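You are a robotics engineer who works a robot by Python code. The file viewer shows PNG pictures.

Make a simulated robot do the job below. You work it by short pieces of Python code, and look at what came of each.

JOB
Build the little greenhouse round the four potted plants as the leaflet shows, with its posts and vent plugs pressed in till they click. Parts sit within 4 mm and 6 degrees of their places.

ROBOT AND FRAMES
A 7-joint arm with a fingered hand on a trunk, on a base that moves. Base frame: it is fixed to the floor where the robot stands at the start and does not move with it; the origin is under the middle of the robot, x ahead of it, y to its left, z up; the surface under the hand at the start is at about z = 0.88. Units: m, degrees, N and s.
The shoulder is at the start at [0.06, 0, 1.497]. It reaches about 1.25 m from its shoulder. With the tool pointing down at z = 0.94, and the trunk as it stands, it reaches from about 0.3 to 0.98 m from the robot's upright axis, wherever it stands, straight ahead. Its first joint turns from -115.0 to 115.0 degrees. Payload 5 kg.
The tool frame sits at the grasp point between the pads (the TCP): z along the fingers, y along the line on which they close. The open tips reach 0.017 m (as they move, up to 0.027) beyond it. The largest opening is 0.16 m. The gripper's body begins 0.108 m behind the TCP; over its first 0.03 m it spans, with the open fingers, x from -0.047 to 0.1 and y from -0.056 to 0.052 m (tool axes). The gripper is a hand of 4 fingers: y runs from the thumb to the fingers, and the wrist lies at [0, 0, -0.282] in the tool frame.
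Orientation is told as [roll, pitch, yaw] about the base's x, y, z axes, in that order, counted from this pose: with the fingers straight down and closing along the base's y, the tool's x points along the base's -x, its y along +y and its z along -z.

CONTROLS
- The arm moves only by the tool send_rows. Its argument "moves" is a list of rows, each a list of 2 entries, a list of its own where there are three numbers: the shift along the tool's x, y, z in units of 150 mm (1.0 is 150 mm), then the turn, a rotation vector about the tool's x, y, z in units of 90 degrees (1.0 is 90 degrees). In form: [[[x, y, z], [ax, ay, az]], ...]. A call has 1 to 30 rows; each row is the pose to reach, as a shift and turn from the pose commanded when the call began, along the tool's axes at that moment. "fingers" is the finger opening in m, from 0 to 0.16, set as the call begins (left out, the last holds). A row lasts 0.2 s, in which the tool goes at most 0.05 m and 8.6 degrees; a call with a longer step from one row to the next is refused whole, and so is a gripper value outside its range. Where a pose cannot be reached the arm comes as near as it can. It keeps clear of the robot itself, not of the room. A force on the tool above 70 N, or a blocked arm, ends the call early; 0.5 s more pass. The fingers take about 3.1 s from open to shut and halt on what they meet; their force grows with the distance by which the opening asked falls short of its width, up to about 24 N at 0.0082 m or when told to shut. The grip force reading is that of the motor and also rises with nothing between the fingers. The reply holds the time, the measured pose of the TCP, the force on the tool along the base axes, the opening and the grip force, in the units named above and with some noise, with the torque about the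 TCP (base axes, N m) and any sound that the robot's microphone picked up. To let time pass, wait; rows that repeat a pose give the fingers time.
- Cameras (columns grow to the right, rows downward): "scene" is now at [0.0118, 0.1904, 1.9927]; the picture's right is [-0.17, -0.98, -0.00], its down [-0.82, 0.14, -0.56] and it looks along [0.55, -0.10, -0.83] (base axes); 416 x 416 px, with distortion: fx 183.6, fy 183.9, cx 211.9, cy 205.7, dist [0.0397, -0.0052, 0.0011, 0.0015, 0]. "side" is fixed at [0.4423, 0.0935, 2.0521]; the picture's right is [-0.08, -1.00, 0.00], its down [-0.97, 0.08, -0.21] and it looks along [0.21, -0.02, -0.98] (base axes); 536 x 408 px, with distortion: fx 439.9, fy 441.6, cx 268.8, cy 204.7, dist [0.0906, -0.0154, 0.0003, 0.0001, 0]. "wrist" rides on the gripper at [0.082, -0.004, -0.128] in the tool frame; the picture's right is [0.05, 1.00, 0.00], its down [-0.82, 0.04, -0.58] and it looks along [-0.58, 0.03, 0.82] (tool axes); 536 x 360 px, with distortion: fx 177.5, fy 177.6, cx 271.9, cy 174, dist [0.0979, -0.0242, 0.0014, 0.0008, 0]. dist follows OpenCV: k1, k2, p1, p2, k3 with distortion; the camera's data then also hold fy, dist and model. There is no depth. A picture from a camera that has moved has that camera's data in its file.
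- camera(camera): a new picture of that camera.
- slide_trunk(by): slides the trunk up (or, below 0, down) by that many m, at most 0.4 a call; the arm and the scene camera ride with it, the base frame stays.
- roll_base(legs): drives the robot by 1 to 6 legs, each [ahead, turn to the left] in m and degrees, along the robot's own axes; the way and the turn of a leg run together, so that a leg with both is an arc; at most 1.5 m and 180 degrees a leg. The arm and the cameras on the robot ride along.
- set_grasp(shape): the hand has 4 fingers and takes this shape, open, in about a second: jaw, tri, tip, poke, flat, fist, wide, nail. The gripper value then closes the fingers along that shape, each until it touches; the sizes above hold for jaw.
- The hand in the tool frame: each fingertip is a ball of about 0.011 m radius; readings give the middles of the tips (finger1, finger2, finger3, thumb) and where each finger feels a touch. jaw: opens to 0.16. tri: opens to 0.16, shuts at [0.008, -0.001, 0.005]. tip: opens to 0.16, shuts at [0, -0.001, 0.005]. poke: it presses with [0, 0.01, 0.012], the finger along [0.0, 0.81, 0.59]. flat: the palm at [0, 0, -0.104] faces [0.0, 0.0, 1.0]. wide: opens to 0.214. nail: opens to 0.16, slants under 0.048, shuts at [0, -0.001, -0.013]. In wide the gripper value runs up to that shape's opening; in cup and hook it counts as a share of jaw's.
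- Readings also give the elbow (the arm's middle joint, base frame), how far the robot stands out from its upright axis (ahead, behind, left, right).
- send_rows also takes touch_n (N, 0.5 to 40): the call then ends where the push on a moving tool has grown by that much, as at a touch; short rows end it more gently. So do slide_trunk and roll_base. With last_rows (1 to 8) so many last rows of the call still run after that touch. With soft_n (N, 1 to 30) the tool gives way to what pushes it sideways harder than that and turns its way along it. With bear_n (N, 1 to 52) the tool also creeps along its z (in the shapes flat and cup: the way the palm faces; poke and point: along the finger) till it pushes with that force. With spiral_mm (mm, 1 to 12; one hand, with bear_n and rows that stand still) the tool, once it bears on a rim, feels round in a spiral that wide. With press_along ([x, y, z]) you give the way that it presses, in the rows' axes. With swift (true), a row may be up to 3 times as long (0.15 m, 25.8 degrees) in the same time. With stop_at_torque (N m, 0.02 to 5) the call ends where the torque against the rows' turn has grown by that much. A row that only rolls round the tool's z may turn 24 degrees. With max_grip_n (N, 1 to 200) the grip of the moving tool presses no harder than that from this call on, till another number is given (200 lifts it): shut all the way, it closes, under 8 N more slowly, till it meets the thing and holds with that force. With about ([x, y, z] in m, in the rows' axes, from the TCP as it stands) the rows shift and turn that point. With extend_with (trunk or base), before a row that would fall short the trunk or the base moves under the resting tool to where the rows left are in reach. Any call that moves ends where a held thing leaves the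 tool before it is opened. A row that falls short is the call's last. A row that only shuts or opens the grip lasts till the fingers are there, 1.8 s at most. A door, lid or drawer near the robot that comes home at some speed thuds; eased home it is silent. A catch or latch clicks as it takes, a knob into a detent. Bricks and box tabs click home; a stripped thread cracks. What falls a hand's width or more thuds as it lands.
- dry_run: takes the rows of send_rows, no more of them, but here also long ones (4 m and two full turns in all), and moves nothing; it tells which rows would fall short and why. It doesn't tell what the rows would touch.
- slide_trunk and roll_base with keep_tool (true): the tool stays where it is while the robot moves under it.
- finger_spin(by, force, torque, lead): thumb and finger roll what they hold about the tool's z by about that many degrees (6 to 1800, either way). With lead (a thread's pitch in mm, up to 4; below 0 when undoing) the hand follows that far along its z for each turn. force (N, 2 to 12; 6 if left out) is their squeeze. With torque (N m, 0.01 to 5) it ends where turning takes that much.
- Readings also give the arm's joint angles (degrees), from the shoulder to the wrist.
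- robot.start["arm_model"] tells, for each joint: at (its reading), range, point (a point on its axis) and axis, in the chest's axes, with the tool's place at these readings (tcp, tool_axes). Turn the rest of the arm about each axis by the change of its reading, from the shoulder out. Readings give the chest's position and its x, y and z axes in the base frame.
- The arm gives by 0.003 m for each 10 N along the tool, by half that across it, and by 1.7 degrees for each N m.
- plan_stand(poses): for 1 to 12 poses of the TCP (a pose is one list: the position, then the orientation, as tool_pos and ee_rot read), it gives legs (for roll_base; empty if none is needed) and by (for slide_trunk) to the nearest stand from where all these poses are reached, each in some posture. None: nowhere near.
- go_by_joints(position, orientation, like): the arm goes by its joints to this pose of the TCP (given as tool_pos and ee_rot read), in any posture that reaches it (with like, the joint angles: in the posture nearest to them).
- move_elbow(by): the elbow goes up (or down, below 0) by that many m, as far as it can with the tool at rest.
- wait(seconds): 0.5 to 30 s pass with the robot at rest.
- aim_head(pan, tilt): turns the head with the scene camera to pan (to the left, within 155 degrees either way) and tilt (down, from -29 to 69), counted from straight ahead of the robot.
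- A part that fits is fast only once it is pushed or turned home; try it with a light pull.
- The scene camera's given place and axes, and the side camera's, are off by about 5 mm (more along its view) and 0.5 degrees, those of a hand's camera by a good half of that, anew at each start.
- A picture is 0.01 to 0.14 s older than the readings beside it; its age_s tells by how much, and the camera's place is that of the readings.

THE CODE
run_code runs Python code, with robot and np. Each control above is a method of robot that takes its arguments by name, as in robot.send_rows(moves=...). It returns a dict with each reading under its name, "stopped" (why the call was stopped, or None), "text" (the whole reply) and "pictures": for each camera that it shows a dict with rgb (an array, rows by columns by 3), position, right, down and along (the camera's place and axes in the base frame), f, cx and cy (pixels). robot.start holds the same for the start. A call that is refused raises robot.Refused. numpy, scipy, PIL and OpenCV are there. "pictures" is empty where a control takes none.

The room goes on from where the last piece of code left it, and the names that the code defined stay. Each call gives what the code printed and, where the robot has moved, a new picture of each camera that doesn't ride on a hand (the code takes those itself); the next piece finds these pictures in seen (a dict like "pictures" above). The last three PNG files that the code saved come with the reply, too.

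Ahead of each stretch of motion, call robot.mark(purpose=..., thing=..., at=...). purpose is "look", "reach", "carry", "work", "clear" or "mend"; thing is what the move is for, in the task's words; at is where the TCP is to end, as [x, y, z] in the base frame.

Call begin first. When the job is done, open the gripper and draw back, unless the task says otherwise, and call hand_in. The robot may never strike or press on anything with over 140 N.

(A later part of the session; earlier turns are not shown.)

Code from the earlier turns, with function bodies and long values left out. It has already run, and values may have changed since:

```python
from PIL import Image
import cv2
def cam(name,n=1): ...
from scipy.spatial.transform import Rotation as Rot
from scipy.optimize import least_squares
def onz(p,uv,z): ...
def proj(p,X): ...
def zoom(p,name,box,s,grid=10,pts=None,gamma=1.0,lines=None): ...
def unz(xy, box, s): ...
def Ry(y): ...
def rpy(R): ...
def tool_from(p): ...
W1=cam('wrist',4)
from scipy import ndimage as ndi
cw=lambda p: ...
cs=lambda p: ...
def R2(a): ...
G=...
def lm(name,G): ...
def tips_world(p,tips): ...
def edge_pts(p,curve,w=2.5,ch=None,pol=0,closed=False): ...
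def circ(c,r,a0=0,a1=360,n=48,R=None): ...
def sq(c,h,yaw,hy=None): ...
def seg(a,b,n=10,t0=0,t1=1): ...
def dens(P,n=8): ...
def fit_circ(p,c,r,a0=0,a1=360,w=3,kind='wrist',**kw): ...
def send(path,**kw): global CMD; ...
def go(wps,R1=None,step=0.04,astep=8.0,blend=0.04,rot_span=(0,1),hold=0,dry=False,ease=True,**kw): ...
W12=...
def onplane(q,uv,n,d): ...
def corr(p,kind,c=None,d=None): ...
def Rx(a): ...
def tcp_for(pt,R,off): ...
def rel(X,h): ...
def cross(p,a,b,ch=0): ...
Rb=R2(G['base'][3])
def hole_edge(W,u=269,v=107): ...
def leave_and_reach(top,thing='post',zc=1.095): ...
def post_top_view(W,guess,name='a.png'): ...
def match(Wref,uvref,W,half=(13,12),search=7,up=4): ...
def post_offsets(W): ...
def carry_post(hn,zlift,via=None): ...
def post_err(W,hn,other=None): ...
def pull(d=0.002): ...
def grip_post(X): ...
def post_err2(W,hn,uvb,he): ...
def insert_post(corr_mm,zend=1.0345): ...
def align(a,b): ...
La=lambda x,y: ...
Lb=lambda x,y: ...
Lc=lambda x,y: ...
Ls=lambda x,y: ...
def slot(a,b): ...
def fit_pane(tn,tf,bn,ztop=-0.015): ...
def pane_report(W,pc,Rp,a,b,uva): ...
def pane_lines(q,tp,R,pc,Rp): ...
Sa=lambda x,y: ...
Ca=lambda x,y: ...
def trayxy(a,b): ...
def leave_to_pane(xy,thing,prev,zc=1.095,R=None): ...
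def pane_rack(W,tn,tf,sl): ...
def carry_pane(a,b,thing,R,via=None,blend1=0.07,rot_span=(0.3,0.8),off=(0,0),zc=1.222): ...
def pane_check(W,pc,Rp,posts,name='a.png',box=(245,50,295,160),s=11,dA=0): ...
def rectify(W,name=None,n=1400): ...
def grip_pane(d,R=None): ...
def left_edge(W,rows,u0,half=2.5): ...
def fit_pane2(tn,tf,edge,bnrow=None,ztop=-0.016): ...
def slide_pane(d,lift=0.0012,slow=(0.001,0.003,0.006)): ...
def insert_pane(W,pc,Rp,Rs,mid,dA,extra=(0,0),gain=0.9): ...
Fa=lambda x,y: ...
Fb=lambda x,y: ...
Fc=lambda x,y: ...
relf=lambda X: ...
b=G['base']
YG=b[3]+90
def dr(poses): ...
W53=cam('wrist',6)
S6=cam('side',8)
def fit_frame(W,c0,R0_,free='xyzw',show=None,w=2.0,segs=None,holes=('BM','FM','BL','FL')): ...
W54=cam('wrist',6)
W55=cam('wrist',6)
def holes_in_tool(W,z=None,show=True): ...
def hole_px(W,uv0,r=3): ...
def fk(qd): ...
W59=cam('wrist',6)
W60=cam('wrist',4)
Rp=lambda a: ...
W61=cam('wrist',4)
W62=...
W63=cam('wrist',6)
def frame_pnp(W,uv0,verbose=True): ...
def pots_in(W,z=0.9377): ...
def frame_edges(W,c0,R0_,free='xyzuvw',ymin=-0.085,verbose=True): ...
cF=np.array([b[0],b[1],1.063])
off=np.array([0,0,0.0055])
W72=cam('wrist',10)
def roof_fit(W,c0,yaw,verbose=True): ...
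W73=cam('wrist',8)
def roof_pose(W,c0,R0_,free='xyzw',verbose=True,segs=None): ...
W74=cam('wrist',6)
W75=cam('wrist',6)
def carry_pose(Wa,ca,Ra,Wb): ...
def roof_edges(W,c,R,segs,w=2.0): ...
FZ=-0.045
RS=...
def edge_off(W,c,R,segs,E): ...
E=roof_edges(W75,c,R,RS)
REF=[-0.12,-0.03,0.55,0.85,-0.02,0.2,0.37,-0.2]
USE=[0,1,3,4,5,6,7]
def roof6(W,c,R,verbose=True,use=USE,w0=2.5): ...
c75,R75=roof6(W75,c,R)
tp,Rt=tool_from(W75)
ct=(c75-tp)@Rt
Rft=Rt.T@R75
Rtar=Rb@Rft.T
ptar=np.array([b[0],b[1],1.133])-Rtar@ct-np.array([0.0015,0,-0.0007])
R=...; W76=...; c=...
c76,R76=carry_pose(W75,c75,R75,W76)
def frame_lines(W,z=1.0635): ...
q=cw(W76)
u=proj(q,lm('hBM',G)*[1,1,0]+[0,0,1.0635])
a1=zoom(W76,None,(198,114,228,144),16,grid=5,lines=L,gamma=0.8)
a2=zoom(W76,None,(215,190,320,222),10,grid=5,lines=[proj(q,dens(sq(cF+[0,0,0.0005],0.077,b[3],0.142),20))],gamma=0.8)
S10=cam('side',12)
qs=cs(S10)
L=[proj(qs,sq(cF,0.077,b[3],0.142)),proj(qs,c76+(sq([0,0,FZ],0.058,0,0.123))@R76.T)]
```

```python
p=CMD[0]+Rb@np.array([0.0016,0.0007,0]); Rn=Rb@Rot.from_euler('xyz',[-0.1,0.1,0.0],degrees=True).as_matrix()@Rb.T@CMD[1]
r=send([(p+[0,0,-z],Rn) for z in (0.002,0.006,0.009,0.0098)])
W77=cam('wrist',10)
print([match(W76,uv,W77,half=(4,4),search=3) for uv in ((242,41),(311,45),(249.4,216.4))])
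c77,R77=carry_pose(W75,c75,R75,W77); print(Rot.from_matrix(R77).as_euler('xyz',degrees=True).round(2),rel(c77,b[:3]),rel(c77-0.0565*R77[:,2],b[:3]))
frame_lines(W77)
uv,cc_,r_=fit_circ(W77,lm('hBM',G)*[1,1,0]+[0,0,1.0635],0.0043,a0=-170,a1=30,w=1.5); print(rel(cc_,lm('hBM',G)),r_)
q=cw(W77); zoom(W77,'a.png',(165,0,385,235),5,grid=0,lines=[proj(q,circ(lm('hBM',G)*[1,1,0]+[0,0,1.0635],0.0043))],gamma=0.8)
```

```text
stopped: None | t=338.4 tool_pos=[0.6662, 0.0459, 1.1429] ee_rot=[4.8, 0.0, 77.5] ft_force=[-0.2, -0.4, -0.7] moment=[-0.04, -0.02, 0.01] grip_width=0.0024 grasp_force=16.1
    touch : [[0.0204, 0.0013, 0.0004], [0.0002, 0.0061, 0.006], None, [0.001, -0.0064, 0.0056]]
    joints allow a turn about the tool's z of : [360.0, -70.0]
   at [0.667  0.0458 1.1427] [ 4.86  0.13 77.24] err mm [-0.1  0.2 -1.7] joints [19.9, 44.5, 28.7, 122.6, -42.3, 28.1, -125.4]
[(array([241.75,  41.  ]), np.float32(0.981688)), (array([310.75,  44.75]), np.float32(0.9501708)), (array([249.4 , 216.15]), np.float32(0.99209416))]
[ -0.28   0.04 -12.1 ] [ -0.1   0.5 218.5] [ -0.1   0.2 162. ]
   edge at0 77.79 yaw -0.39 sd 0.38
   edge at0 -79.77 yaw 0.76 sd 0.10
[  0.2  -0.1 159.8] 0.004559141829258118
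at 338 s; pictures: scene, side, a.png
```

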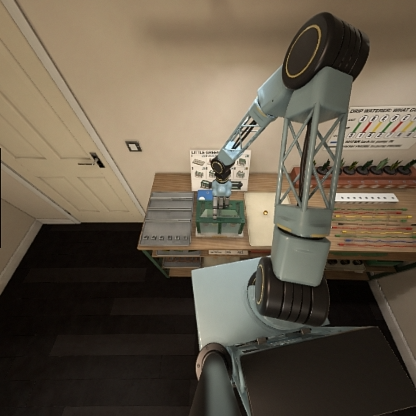

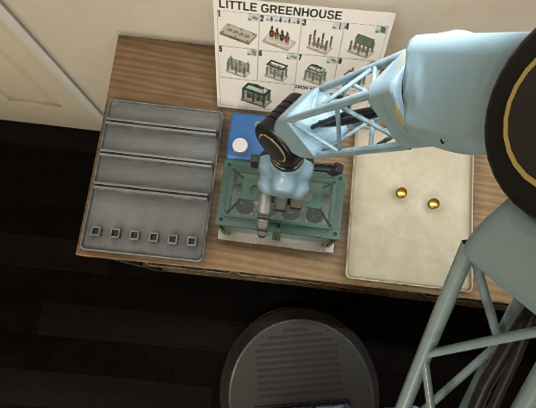

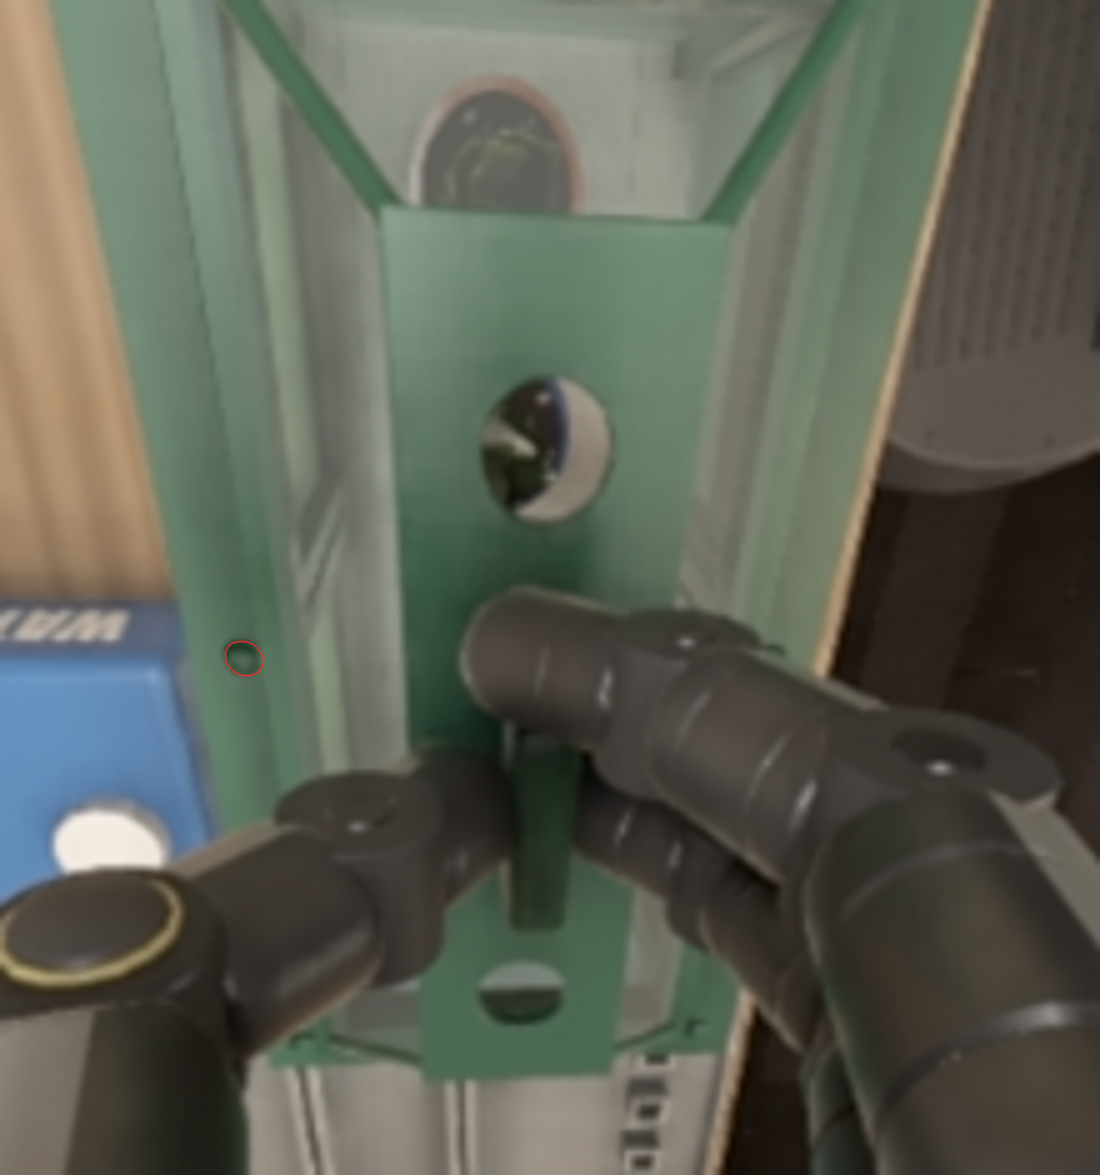

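```python
p=CMD[0]+Rb@np.array([0.0002,0.0001,0]); Rn=CMD[1]
r=send([(p+[0,0,-z],Rn) for z in (0.002,0.004,0.006,0.008,0.0095,0.011,0.0125,0.014)],touch_n=4.5)
W78=cam('wrist',10)
print([match(W77,uv,W78,half=(4,4),search=3) for uv in ((242,41),(311,45),(249.4,216.4))])
c78,R78=carry_pose(W75,c75,R75,W78); print(c78,Rot.from_matrix(R78).as_euler('xyz',degrees=True).round(2),rel(c78,b[:3]),rel(c78-0.0565*R78[:,2],b[:3]))
zoom(W78,'a.png',(165,0,385,235),5,grid=0,gamma=0.8)
C6=cam('scene',16); zoom(C6,'b.png',(185,180,260,245),14,grid=0,gamma=0.8)
```

```text
stopped: stopped in row 8: the force on the tool changed by as much as was asked; the commanded pose now lies on the row's line, as far along as the tool got | t=340.5 tool_pos=[0.6668, 0.0465, 1.1352] ee_rot=[4.8, 0.0, 77.5] ft_force=[0.2, -0.4, -1.0] moment=[0.05, 0.0, 0.03] grip_width=0.0029 grasp_force=16.1
    touch : [[0.0204, 0.0008, 0.0001], [0.0003, 0.0073, 0.0063], None, [-0.0002, -0.0056, 0.0055]]
    joints allow a turn about the tool's z of : [360.0, -70.0]
    stopped in row 8 : the force on the tool changed by as much as was asked; the commanded pose now lies on the row's line, as far along as the tool got
   sync cmd [0.6679 0.0457 1.1359] [ 4.92 -0.04 77.52]  meas-cmd mm [ 2.9 -0.3  0.1] [-0.18  0.1  -0.22]
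   at [0.6708 0.0454 1.1359] [ 4.75  0.06 77.3 ] err mm [ 2.9 -0.3  0.1] joints [19.4, 45.3, 28.0, 122.3, -43.0, 27.6, -125.1]
[(array([242.25,  41.5 ]), np.float32(0.9896914)), (array([311.  ,  45.25]), np.float32(0.98435414)), (array([249.65, 219.4 ]), np.float32(0.8940833))]
[0.6695 0.0469 1.1155] [ -0.21  -0.07 -12.04] [  3.8   0.9 211.8] [  3.9   0.7 155.3]
at 340 s; pictures: scene, side, a.png, b.png
```

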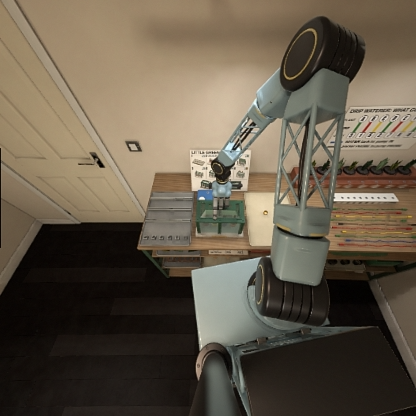

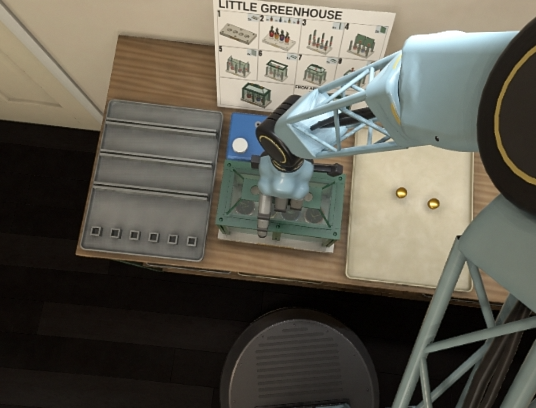

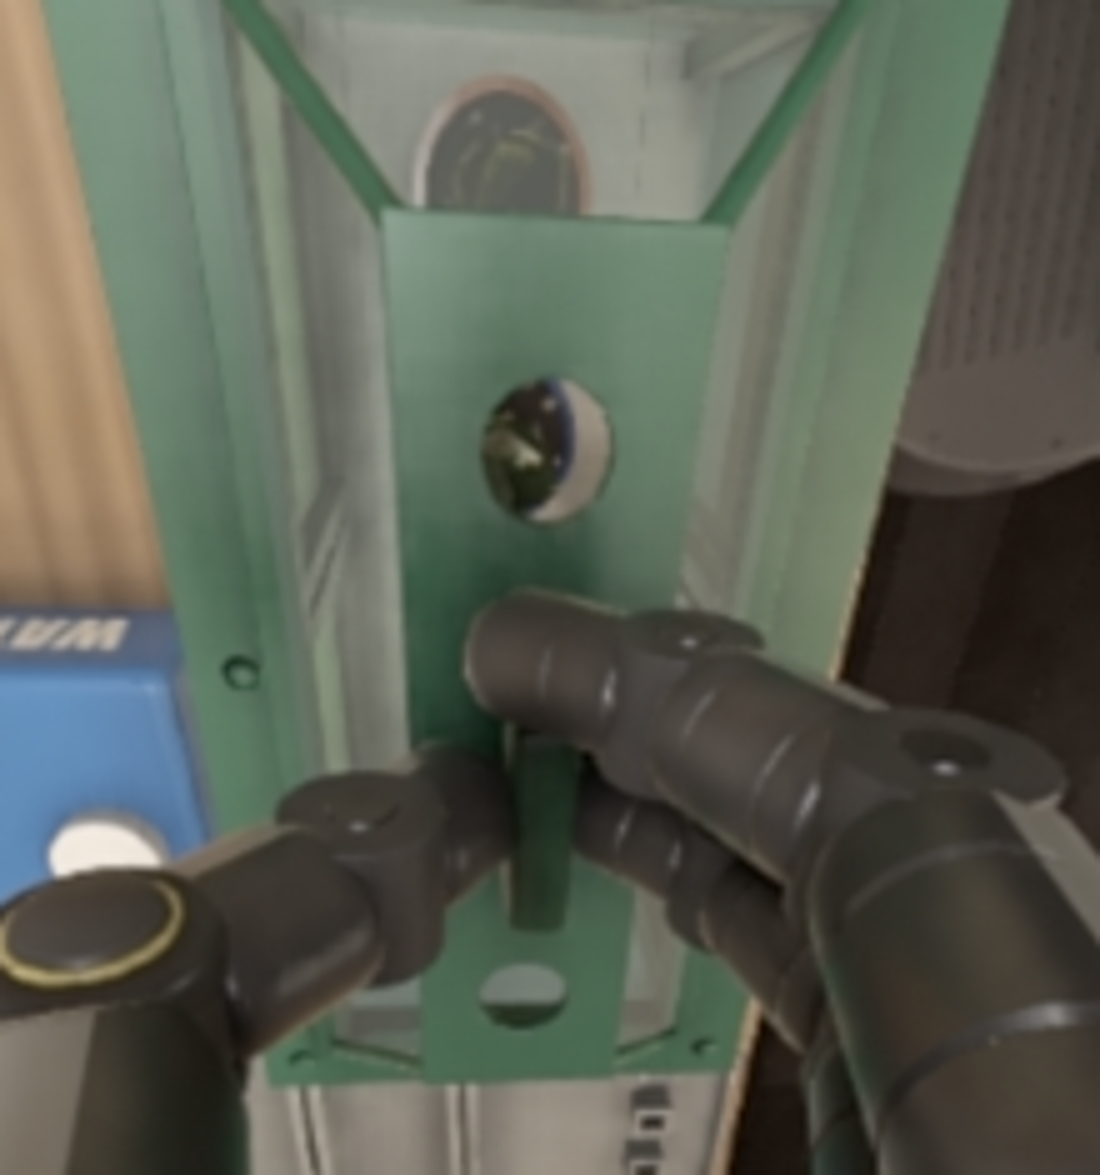

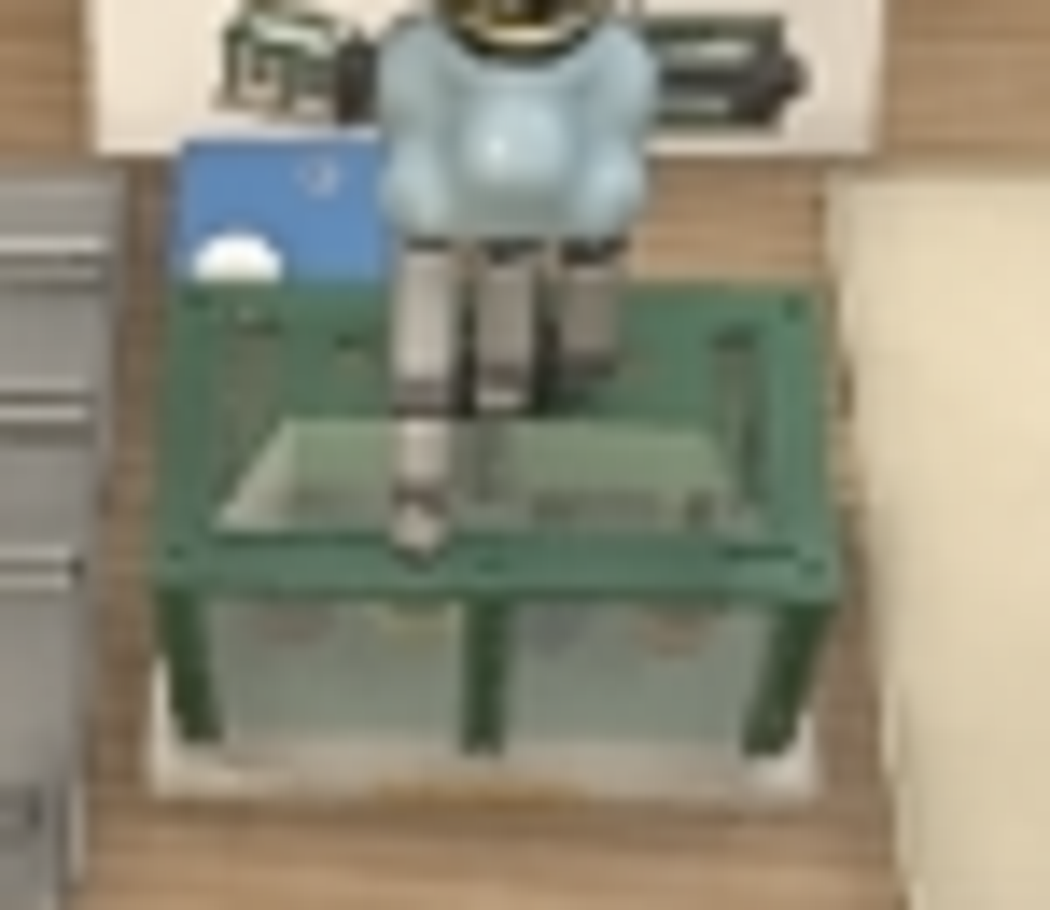

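```python
uv,cc_,r_=fit_circ(W78,lm('hBM',G)*[1,1,0]+[0,0,1.0635]+Rb@[0.003,0,0],0.0043,a0=-170,a1=30,w=2); print(rel(cc_,lm('hBM',G)),r_)
for Wx,u in ((W76,unz((115,830),(165,0),5)),(W77,unz((110,843),(165,0),5)),(W78,unz((106,852),(165,0),5))):
    q=cw(Wx); X=onz(q,u,0.97); uv,cc_,r_=fit_circ(Wx,X,0.016,a0=-150,a1=40,w=2); print('cap',cc_,r_)
S11=cam('side',12)
for uv in ((219,238),(333,252),(221,224),(335,234),(229,165)):
    print(uv,match(S10,uv,S11,half=(3,3),search=2,up=8),match(S6,uv,S11,half=(3,3),search=2,up=8))
qs=cs(S11)
L=[proj(qs,sq(cF,0.077,b[3],0.142)),proj(qs,sq(cF+[0,0,0.006],0.058,b[3],0.123))]
zoom(S11,'c.png',(205,145,365,260),8,grid=0,lines=L)
```

```text
[  3.6   1.6 159.8] 0.004469064288157403
cap [0.8363 0.133  0.97  ] 0.019616263473023074
cap [0.8359 0.1309 0.97  ] 0.0186801251552756
cap [0.84   0.1303 0.97  ] 0.017155861835164918
(219, 238) (array([219., 238.]), np.float32(0.99995095)) (array([219., 238.]), np.float32(0.9961559))
(333, 252) (array([333., 252.]), np.float32(0.99987864)) (array([333.   , 251.875]), np.float32(0.99479395))
(221, 224) (array([221., 224.]), np.float32(0.9987958)) (array([222., 226.]), np.float32(0.5378042))
(335, 234) (array([335., 234.]), np.float32(0.9921032)) (array([337., 232.]), np.float32(0.4571681))
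(229, 165) (array([229., 165.]), np.float32(0.988829)) (array([231., 163.]), np.float32(0.45638338))
at 340 s; pictures: c.png
```

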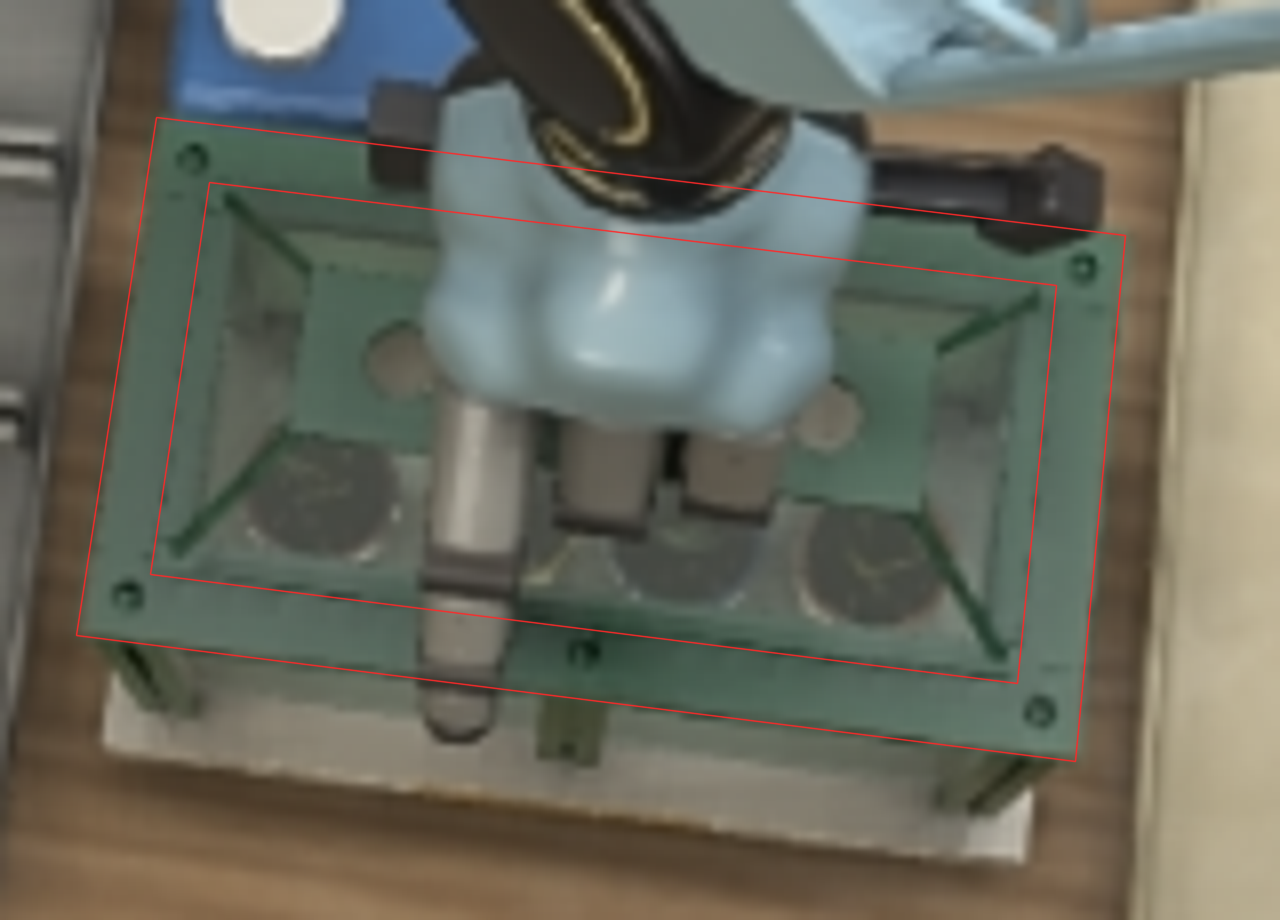

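```python
from scipy.spatial import ConvexHull
def gold_contour(W,uv,half):
    rgb=W['rgb'].astype(float); up=4
    x0,y0=int(uv[0]-half),int(uv[1]-half); xs=x0+np.arange(2*half*up)/up; ys=y0+np.arange(2*half*up)/up; X,Y=np.meshgrid(xs,ys)
    ch=[ndi.map_coordinates(rgb[...,k],[Y,X],order=1,mode='nearest') for k in range(3)]
    sat=(ch[0]-ch[2])/(ch[0]+20)
    m=(sat>0.42).astype(np.uint8); m=cv2.morphologyEx(m,cv2.MORPH_OPEN,np.ones((3,3),np.uint8))
    n,lab,st,cen=cv2.connectedComponentsWithStats(m); k=1+np.argmax(st[1:,4]); m=(lab==k).astype(np.uint8)
    cn=cv2.findContours(m,cv2.RETR_EXTERNAL,cv2.CHAIN_APPROX_NONE)[0][0]; h=cv2.convexHull(cn)[:,0,:].astype(float)
    h=np.vstack([h,h[:1]]); s=np.r_[0,np.cumsum(np.linalg.norm(np.diff(h,axis=0),axis=1))]; t=np.linspace(0,s[-1],60,endpoint=False)
    c=np.c_[np.interp(t,s,h[:,0]),np.interp(t,s,h[:,1])]/up+[x0,y0]
    # refine on the blue channel
    cc_=np.vstack([c[-3:],c,c[:3]]); cc_=ndi.gaussian_filter1d(cc_,1,axis=0,mode='nearest')
    e,s=edge_pts({'rgb':np.repeat(rgb[...,2:3],3,2)},cc_,1.0)
    return e[3:-3]
def hull_dist(P,pts):
    H=ConvexHull(P); return (pts@H.equations[:,:2].T+H.equations[:,2]).max(1)
def plug_pts(c,r,z0,z1,dome=0.0):
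    return np.vstack([circ([c[0],c[1],z0],r,n=72),circ([c[0],c[1],z1],r,n=72)]+[circ([c[0],c[1],z1+dome*(1-k*k)],r*k,n=36) for k in (0.9,0.7,0.4)])
views={'R':[(W54,'wrist',45),(W55,'wrist',45),(W60,'wrist',45),(W53,'wrist',32),(W59,'wrist',32),(W72,'wrist',25),(W73,'wrist',28),(W74,'wrist',28),(S11,'side',10),(W1,'wrist',12),(W12,'wrist',14)],
       'L':[(W63,'wrist',33),(W62,'wrist',33),(W61,'wrist',33),(S11,'side',10),(W1,'wrist',12)]}
PL={'R':np.array([0.659,-0.363]),'L':np.array([0.696,-0.284])}
OB={}
for k in views:
    OB[k]=[]
    for Wx,kind,h in views[k]:
        q=corr(Wx,kind); u=proj(q,[*PL[k],0.897])
        try: OB[k].append((q,gold_contour(Wx,u,h),Wx,u,h))
        except Exception as e: print(k,e)
def res(v):
    out=[]
    for i,k in enumerate('RL'):
        for q,e,*_ in OB[k]: out.append(hull_dist(proj(q,plug_pts(v[2*i:2*i+2],v[4],v[5],v[6],v[7])),e))
    return np.concatenate(out)
so=least_squares(res,[*PL['R'],*PL['L'],0.015,0.893,0.901,0.001],loss='soft_l1',f_scale=0.5,x_scale=0.001,diff_step=1e-5); v=so.x; print(v, np.abs(so.fun).reshape(-1,60).mean(1).round(2))
ims=[]
for i,k in enumerate('RL'):
    for q,e,Wx,u,h in OB[k][::2]:
        a=zoom(Wx,None,(int(u[0]-h),int(u[1]-h),int(u[0]-h)+2*h,int(u[1]-h)+2*h),150/h,grid=0,lines=[proj(q,circ([*v[2*i:2*i+2],z],v[4])) for z in v[5:7]])
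        ims.append(cv2.resize(a,(300,300)))
while len(ims)%4: ims.append(ims[0]*0)
Image.fromarray(np.vstack([np.hstack(ims[i:i+4]) for i in range(0,len(ims),4)])).save('a.png')
```

```text
[ 0.6597 -0.363   0.6957 -0.283   0.0136  0.8886  0.9025  0.001 ] [0.78 0.53 0.84 0.35 0.59 0.82 0.49 1.   0.36 0.42 0.4  0.41 0.66 0.29 0.42 0.4 ]
at 340 s; pictures: a.png
```

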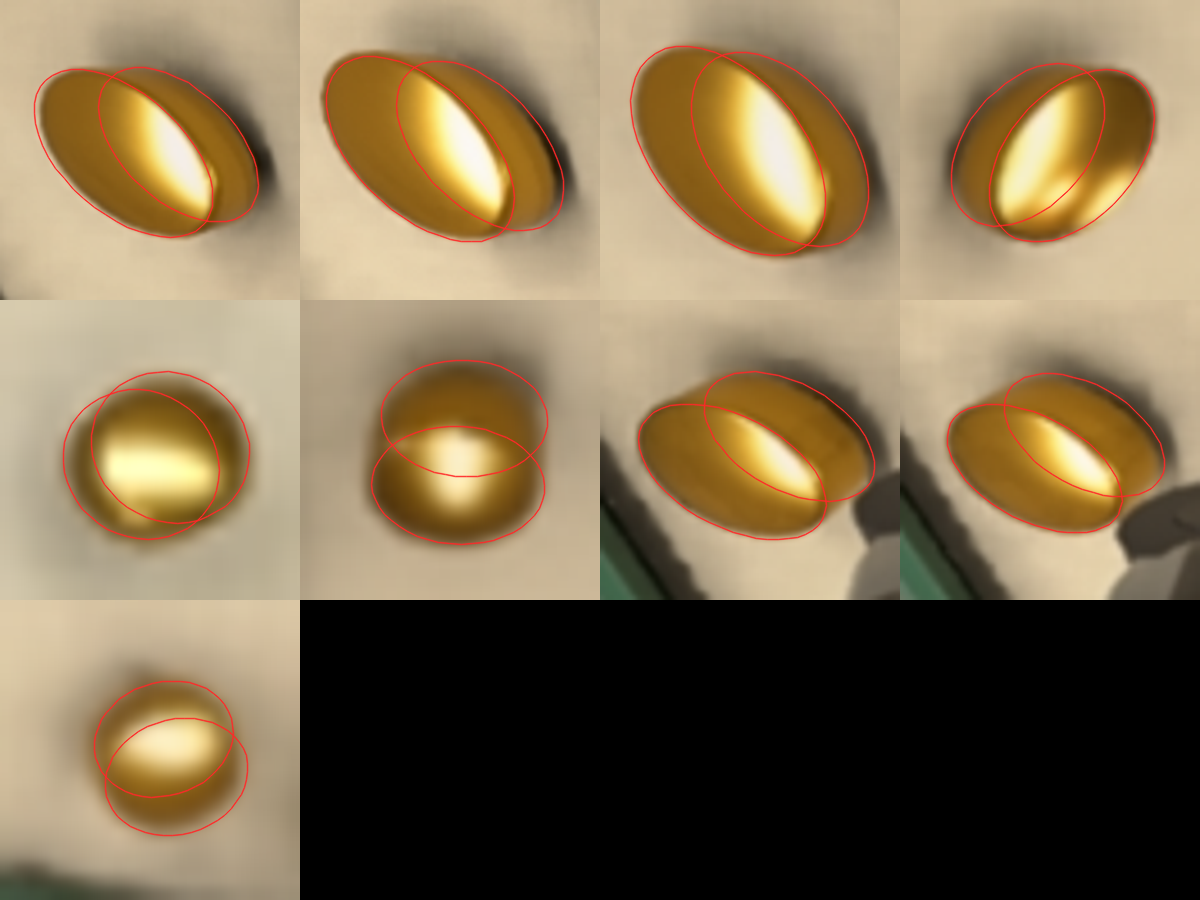

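```python
p=CMD[0].copy(); Rc=CMD[1].copy()
r=send([(p+[0,0,-0.0012],Rc),(p+[0,0,-0.0022],Rc)])
W79=cam('wrist',6)
robot.mark(purpose='clear',thing='roof',at=[p[0],p[1],1.168])
r=send([(p+[0,0,-0.0018],Rc),(p+[0,0,-0.001],Rc),(p+[0,0,0.001],Rc)],fingers=0.044); print(r['fingertips'],r.get('touch'))
r=send([(p+[0,0,z],Rc) for z in (0.008,0.02,0.032)])
W80=cam('wrist',12); q=cw(W80)
cR=np.array([b[0],b[1],1.1135])
L=[proj(q,cR+seg(a,b_,8)@Rb.T) for a,b_ in RS]+[proj(q,circ(cR+Rb@[0,s*0.0573,0],0.0104)) for s in (1,-1)]
zoom(W80,'a.png',(165,0,385,235),5,grid=0,lines=L,gamma=0.8)
```

```text
stopped: None | t=340.9 tool_pos=[0.6671, 0.0465, 1.1351] ee_rot=[4.8, 0.0, 77.5] ft_force=[-2.2, -0.2, 3.0] moment=[-0.02, 0.01, 0.0] grip_width=0.0025 grasp_force=15.5
    touch : [[0.0197, 0.0006, 0.001], [0.0001, 0.0071, 0.0057], None, [-0.0003, -0.0068, 0.0055]]
    joints allow a turn about the tool's z of : [360.0, -70.0]
   at [0.6711 0.0454 1.1358] [ 4.71  0.06 77.32] err mm [ 3.2 -0.3  2.2] joints [19.4, 45.4, 28.0, 122.2, -43.0, 27.5, -125.0]
stopped: None | t=344.4 tool_pos=[0.667, 0.0466, 1.1358] ee_rot=[4.8, 0.0, 77.5] ft_force=[0.7, -0.1, 0.1] moment=[0.01, -0.01, 0.0] grip_width=0.045 grasp_force=0.1
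    joints allow a turn about the tool's z of : [360.0, -70.0]
   at [0.669  0.0452 1.1363] [ 4.77  0.22 77.39] err mm [ 1.1 -0.5 -0.5] joints [19.4, 45.2, 28.1, 122.4, -42.9, 27.6, -125.0]
[[0.0301, 0.0334, 0.006], [-0.0005, 0.033, 0.0056], [-0.0302, 0.1209, -0.0117], [-0.0003, -0.0347, 0.0034]] None
stopped: None | t=345.4 tool_pos=[0.668, 0.043, 1.1679] ee_rot=[4.7, 0.0, 77.5] ft_force=[0.2, -0.1, 0.1] moment=[0.0, 0.0, 0.02] grip_width=0.045 grasp_force=0.0
    joints allow a turn about the tool's z of : [360.0, -70.0]
   at [0.6708 0.0431 1.1676] [ 4.74  0.18 77.35] err mm [ 2.9 -2.6 -0.3] joints [22.1, 42.4, 31.2, 122.8, -40.5, 30.5, -127.2]
at 345 s; pictures: scene, side, a.png
```

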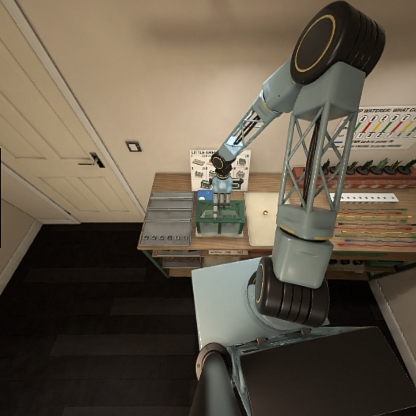

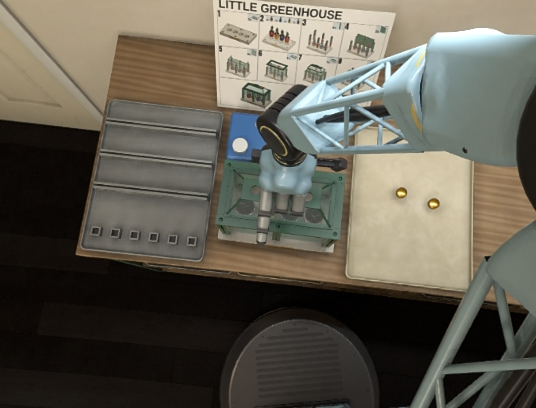

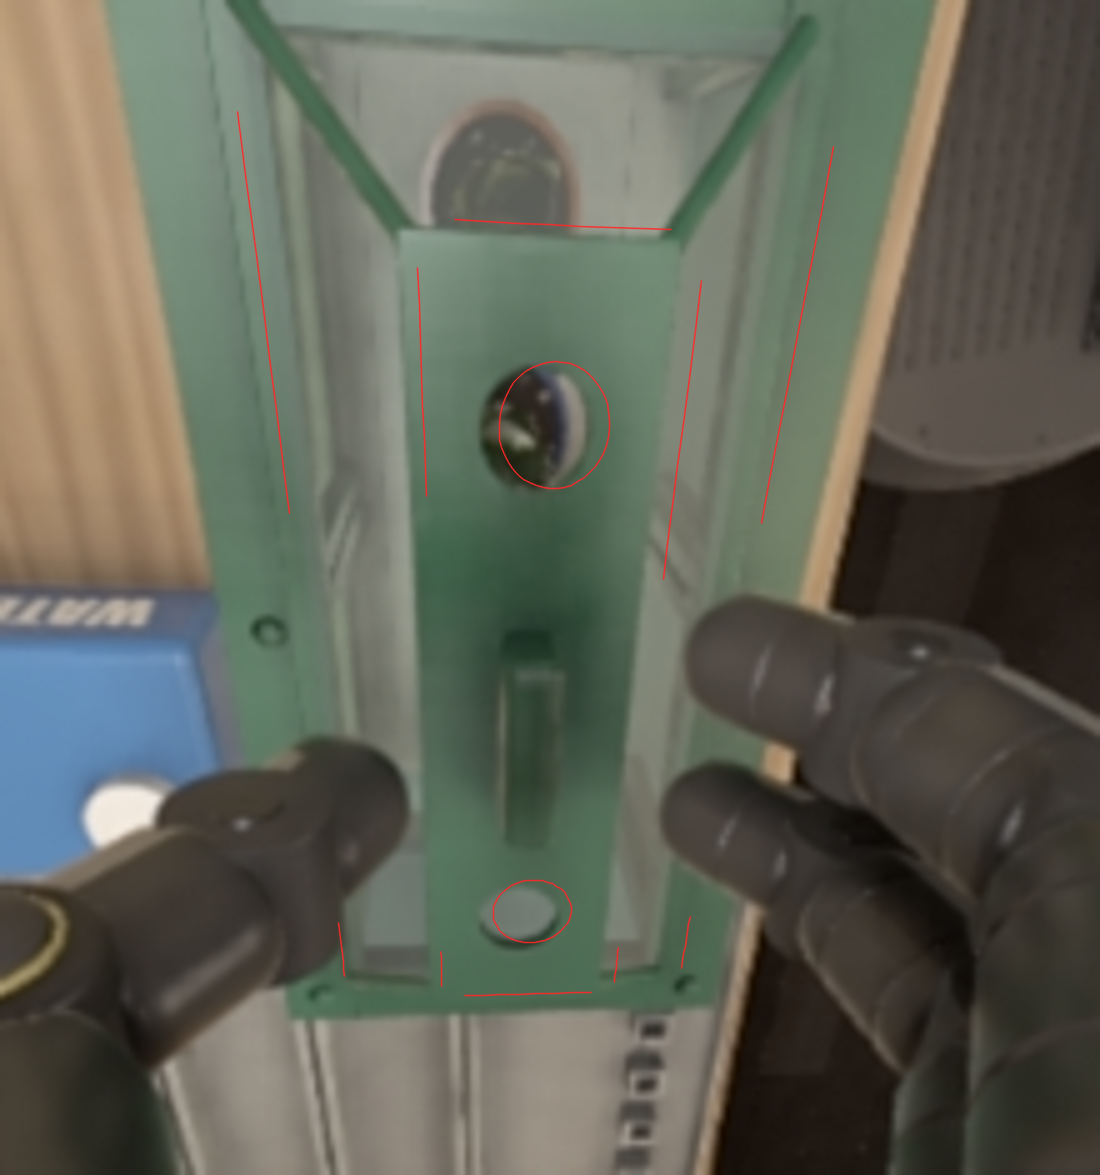

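```python
uv,cc_,r_=fit_circ(W80,lm('hBM',G)*[1,1,0]+[0,0,1.0635]+Rb@[0.003,0,0],0.0043,a0=-170,a1=30,w=2); print('frame hole',rel(cc_,lm('hBM',G)),r_)
c80,R80=roof_pose(W80,cR+Rb@[0.0035,0.001,0.001],Rb,'xyzw',segs=[((0.02425,-0.08),(0.02425,0.0)),((-0.02425,-0.08),(-0.02425,0.0)),((-0.018,-0.0865),(0.018,-0.0865)),((0.02425,0.05),(0.02425,0.07)),((-0.02425,0.05),(-0.02425,0.07))]); print(rel(c80,b[:3]))
PL={'R':np.array([0.6597,-0.363,0.9025]),'L':np.array([0.6957,-0.283,0.9025])}
Rpl=Ry(YG)@Rx(-2.5)
hov=tcp_for([*PL['L'][:2],0.925],Rpl,off)-np.array([0.002,0,0])
robot.mark(purpose='reach',thing='vent plug',at=list(tcp_for([*PL['L'][:2],0.8995],Rpl,off)))
r=go([[0.69,-0.24,1.172],[hov[0],hov[1],1.0],hov],Rpl,step=0.036,blend=[0.09,0.03])
print(r['fingertips'],r['elbow'])
W81=cam('wrist',10)
def plug_fit(W,c0,z1=0.9025,free_z=False,half=22,verbose=True,sel=None):
    q=cw(W); u=proj(q,[c0[0],c0[1],z1-0.006]); e=gold_contour(W,u,half)
    if sel is not None: e=e[sel(e)]
    f=lambda v:np.r_[hull_dist(proj(q,plug_pts(v[:2],0.0136,v[2]-0.0135,v[2],0.0005)),e),(v[2]-z1)*(10 if free_z else 1e5)]
    so=least_squares(f,[c0[0],c0[1],z1],loss='soft_l1',f_scale=0.4,x_scale=0.001,diff_step=1e-5); c=so.x
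    tp,Rt=tool_from(W)
    if verbose: print('   plug top',c,'res',np.abs(so.fun[:-1]).mean().round(2),'grasp pt rel',rel(tp+Rt@off,c))
    return c
c=plug_fit(W81,PL['L']); plug_fit(W81,PL['L'],free_z=True)
q=cw(W81); zoom(W81,'a.png',(220,105,330,195),10,grid=10,lines=[proj(q,circ([*c[:2],z],0.0136)) for z in (0.889,0.9025)],gamma=0.8)
S12=cam('side',12); qs=cs(S12)
L=[proj(qs,sq(cF,0.077,b[3],0.142)),proj(qs,sq(cF+[0,0,0.006],0.058,b[3],0.123)),proj(qs,sq(cF+[0,0,0.051],0.02425,b[3],0.0865))]+[proj(qs,circ(cF+[0,0,0.051]+Rb@[0,s*0.0573,0],0.0104)) for s in (1,-1)]
zoom(S12,'c.png',(205,145,365,260),8,grid=0,lines=L)
```

```text
frame hole [  2.6   1.2 159.8] 0.0048452118717803834
   roof [0.6694 0.0471 1.1114] [  0.     0.   -11.86] res  -0.20/0.22 -0.05/0.24 -0.32/0.38 0.32/0.30 -0.21/0.19 -0.28/0.42 | grasp pt rel [ 1.8 -3.6 50.7]
[  3.6   1.  207.7]
stopped: None | t=349.1 tool_pos=[0.6933, -0.2824, 0.9314] ee_rot=[2.8, 0.0, 78.0] ft_force=[0.0, 0.0, 1.5] moment=[0.01, 0.0, -0.01] grip_width=0.045 grasp_force=0.1
    joints allow a turn about the tool's z of : [360.0, -30.0]
   at [ 0.6964 -0.282   0.9304] [ 2.72  0.14 78.12] err mm [ 2.5  1.1 -0.1] joints [42.4, 69.4, 18.3, 100.4, -54.0, 22.7, -151.2]
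[[0.0301, 0.0334, 0.006], [-0.0005, 0.033, 0.0056], [-0.0298, 0.1186, -0.0098], [-0.0003, -0.0347, 0.0034]] [0.5248, -0.3152, 1.6351]
   plug top [ 0.6968 -0.2827  0.9025] res 0.19 grasp pt rel [-0.8  0.6 22.4]
   plug top [ 0.6969 -0.2818  0.9007] res 0.13 grasp pt rel [-0.7 -0.3 24.3]
at 349 s; pictures: scene, side, a.png, c.png
```

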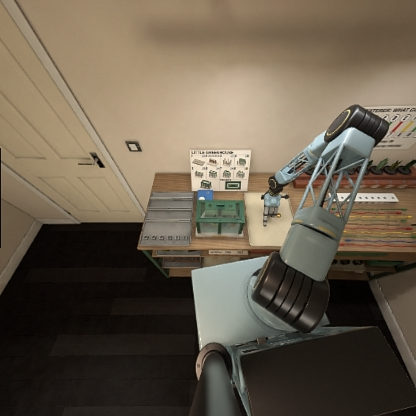

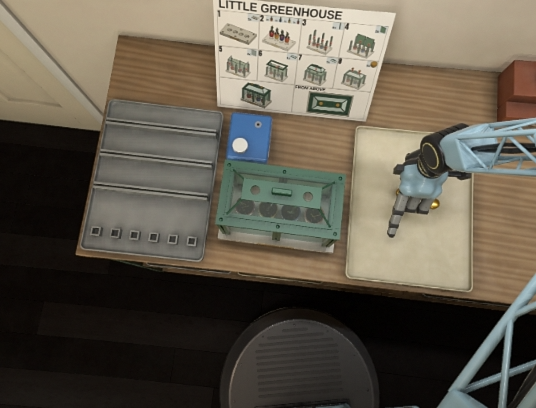

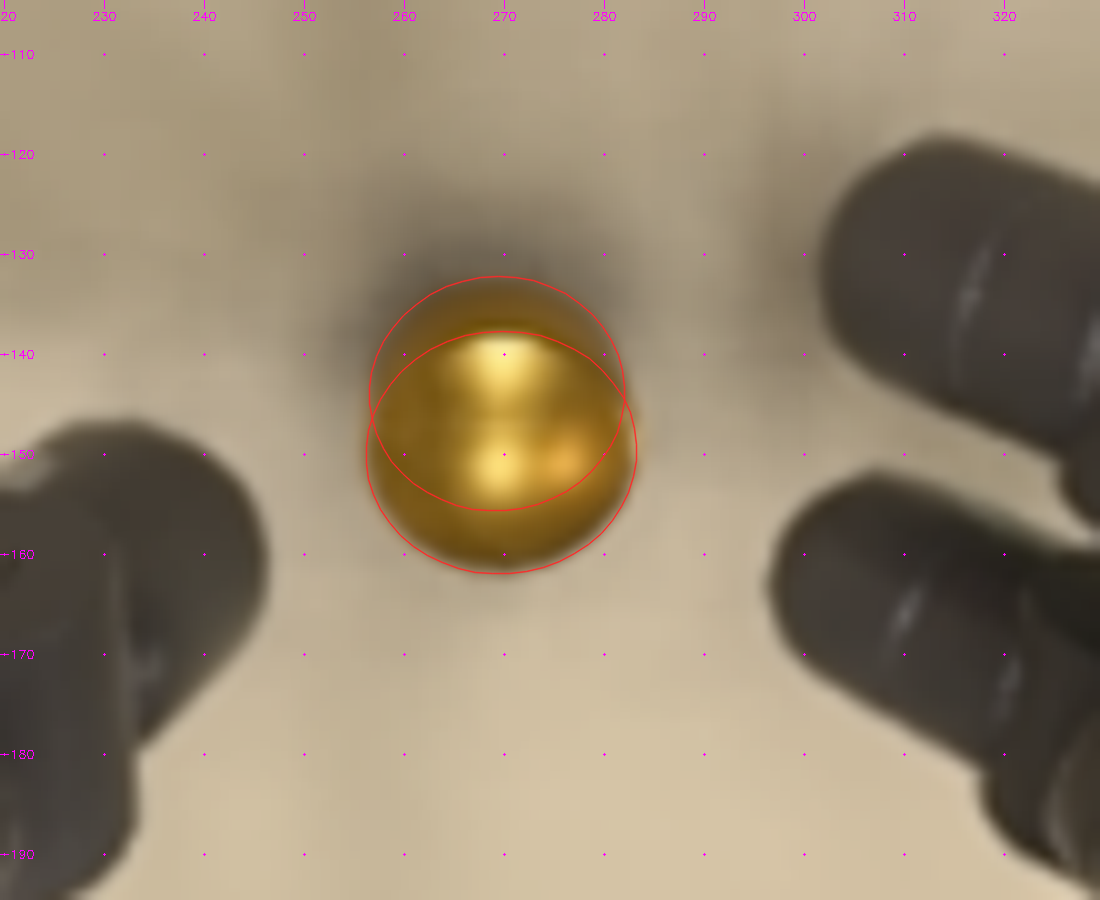

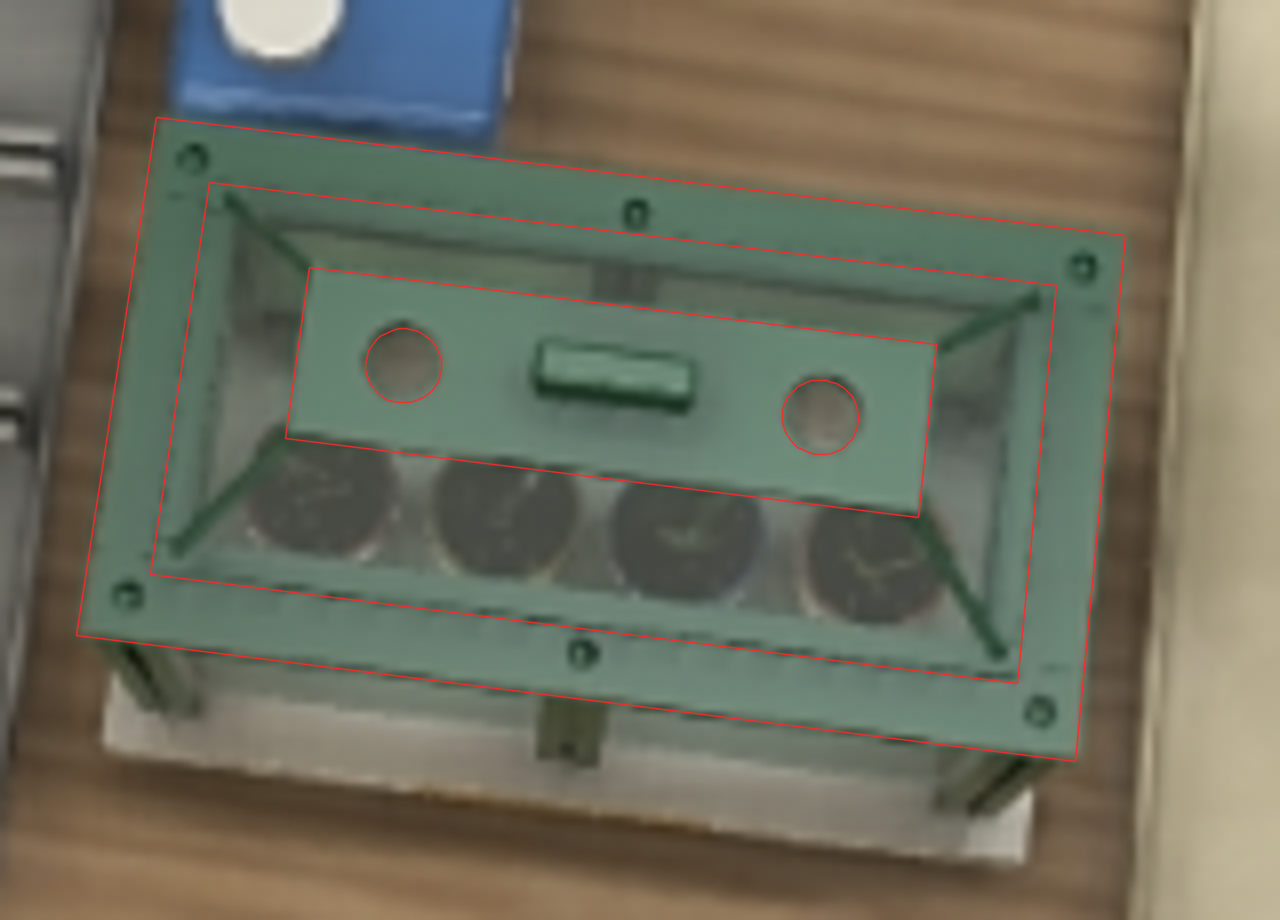

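```python
p=CMD[0]+Rb@np.array([0.0007,-0.0002,0]); Rc=CMD[1]
r=send([(p+[0,0,-z],Rc) for z in (0.005,0.010,0.015,0.019,0.022,0.024,0.0255,0.027,0.0285)],touch_n=2.5)
print(r['fingertips'],r.get('touch'))
W82=cam('wrist',10); c=plug_fit(W82,c); plug_fit(W82,c,free_z=True)
q=cw(W82); zoom(W82,'a.png',(220,115,330,205),10,grid=10,lines=[proj(q,circ([*c[:2],z],0.0136)) for z in (0.889,0.9025)],gamma=0.8)
print(tips_world(W82,r['fingertips']))
```

```text
stopped: stopped in row 8: the force on the tool changed by as much as was asked; the commanded pose now lies on the row's line, as far along as the tool got | t=351.3 tool_pos=[0.6946, -0.2844, 0.9058] ee_rot=[2.7, 0.0, 78.1] ft_force=[-0.1, -0.7, 2.0] moment=[0.0, -0.03, 0.0] grip_width=0.045 grasp_force=0.1
    touch : [None, None, None, [-0.001, -0.0396, 0.0182]]
    joints allow a turn about the tool's z of : [360.0, -30.0]
    stopped in row 8 : the force on the tool changed by as much as was asked; the commanded pose now lies on the row's line, as far along as the tool got
   sync cmd [ 0.6943 -0.2837  0.9059] [ 2.51 -0.01 78.18]  meas-cmd mm [ 2.1  0.2 -0.5] [ 0.    0.08 -0.13]
   at [ 0.6964 -0.2834  0.9055] [ 2.51  0.07 78.05] err mm [ 2.1  0.2 -0.5] joints [41.7, 71.9, 17.3, 98.4, -54.7, 21.7, -150.8]
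[[0.0301, 0.0334, 0.006], [-0.0005, 0.033, 0.0056], [-0.0298, 0.1186, -0.0098], [-0.0003, -0.0347, 0.0034]] [None, None, None, [-0.001, -0.0396, 0.0182]]
   plug top [ 0.6959 -0.2826  0.9025] res 0.28 grasp pt rel [ 0.4 -0.7 -2.5]
   plug top [ 0.696  -0.2814  0.9004] res 0.2 grasp pt rel [ 0.6 -1.9 -0.4]
[[ 0.6572 -0.3059  0.901 ]
 [ 0.664  -0.2761  0.9013]
 [ 0.5871 -0.2298  0.9204]
 [ 0.7302 -0.2903  0.9006]]
at 351 s; pictures: scene, side, a.png
```

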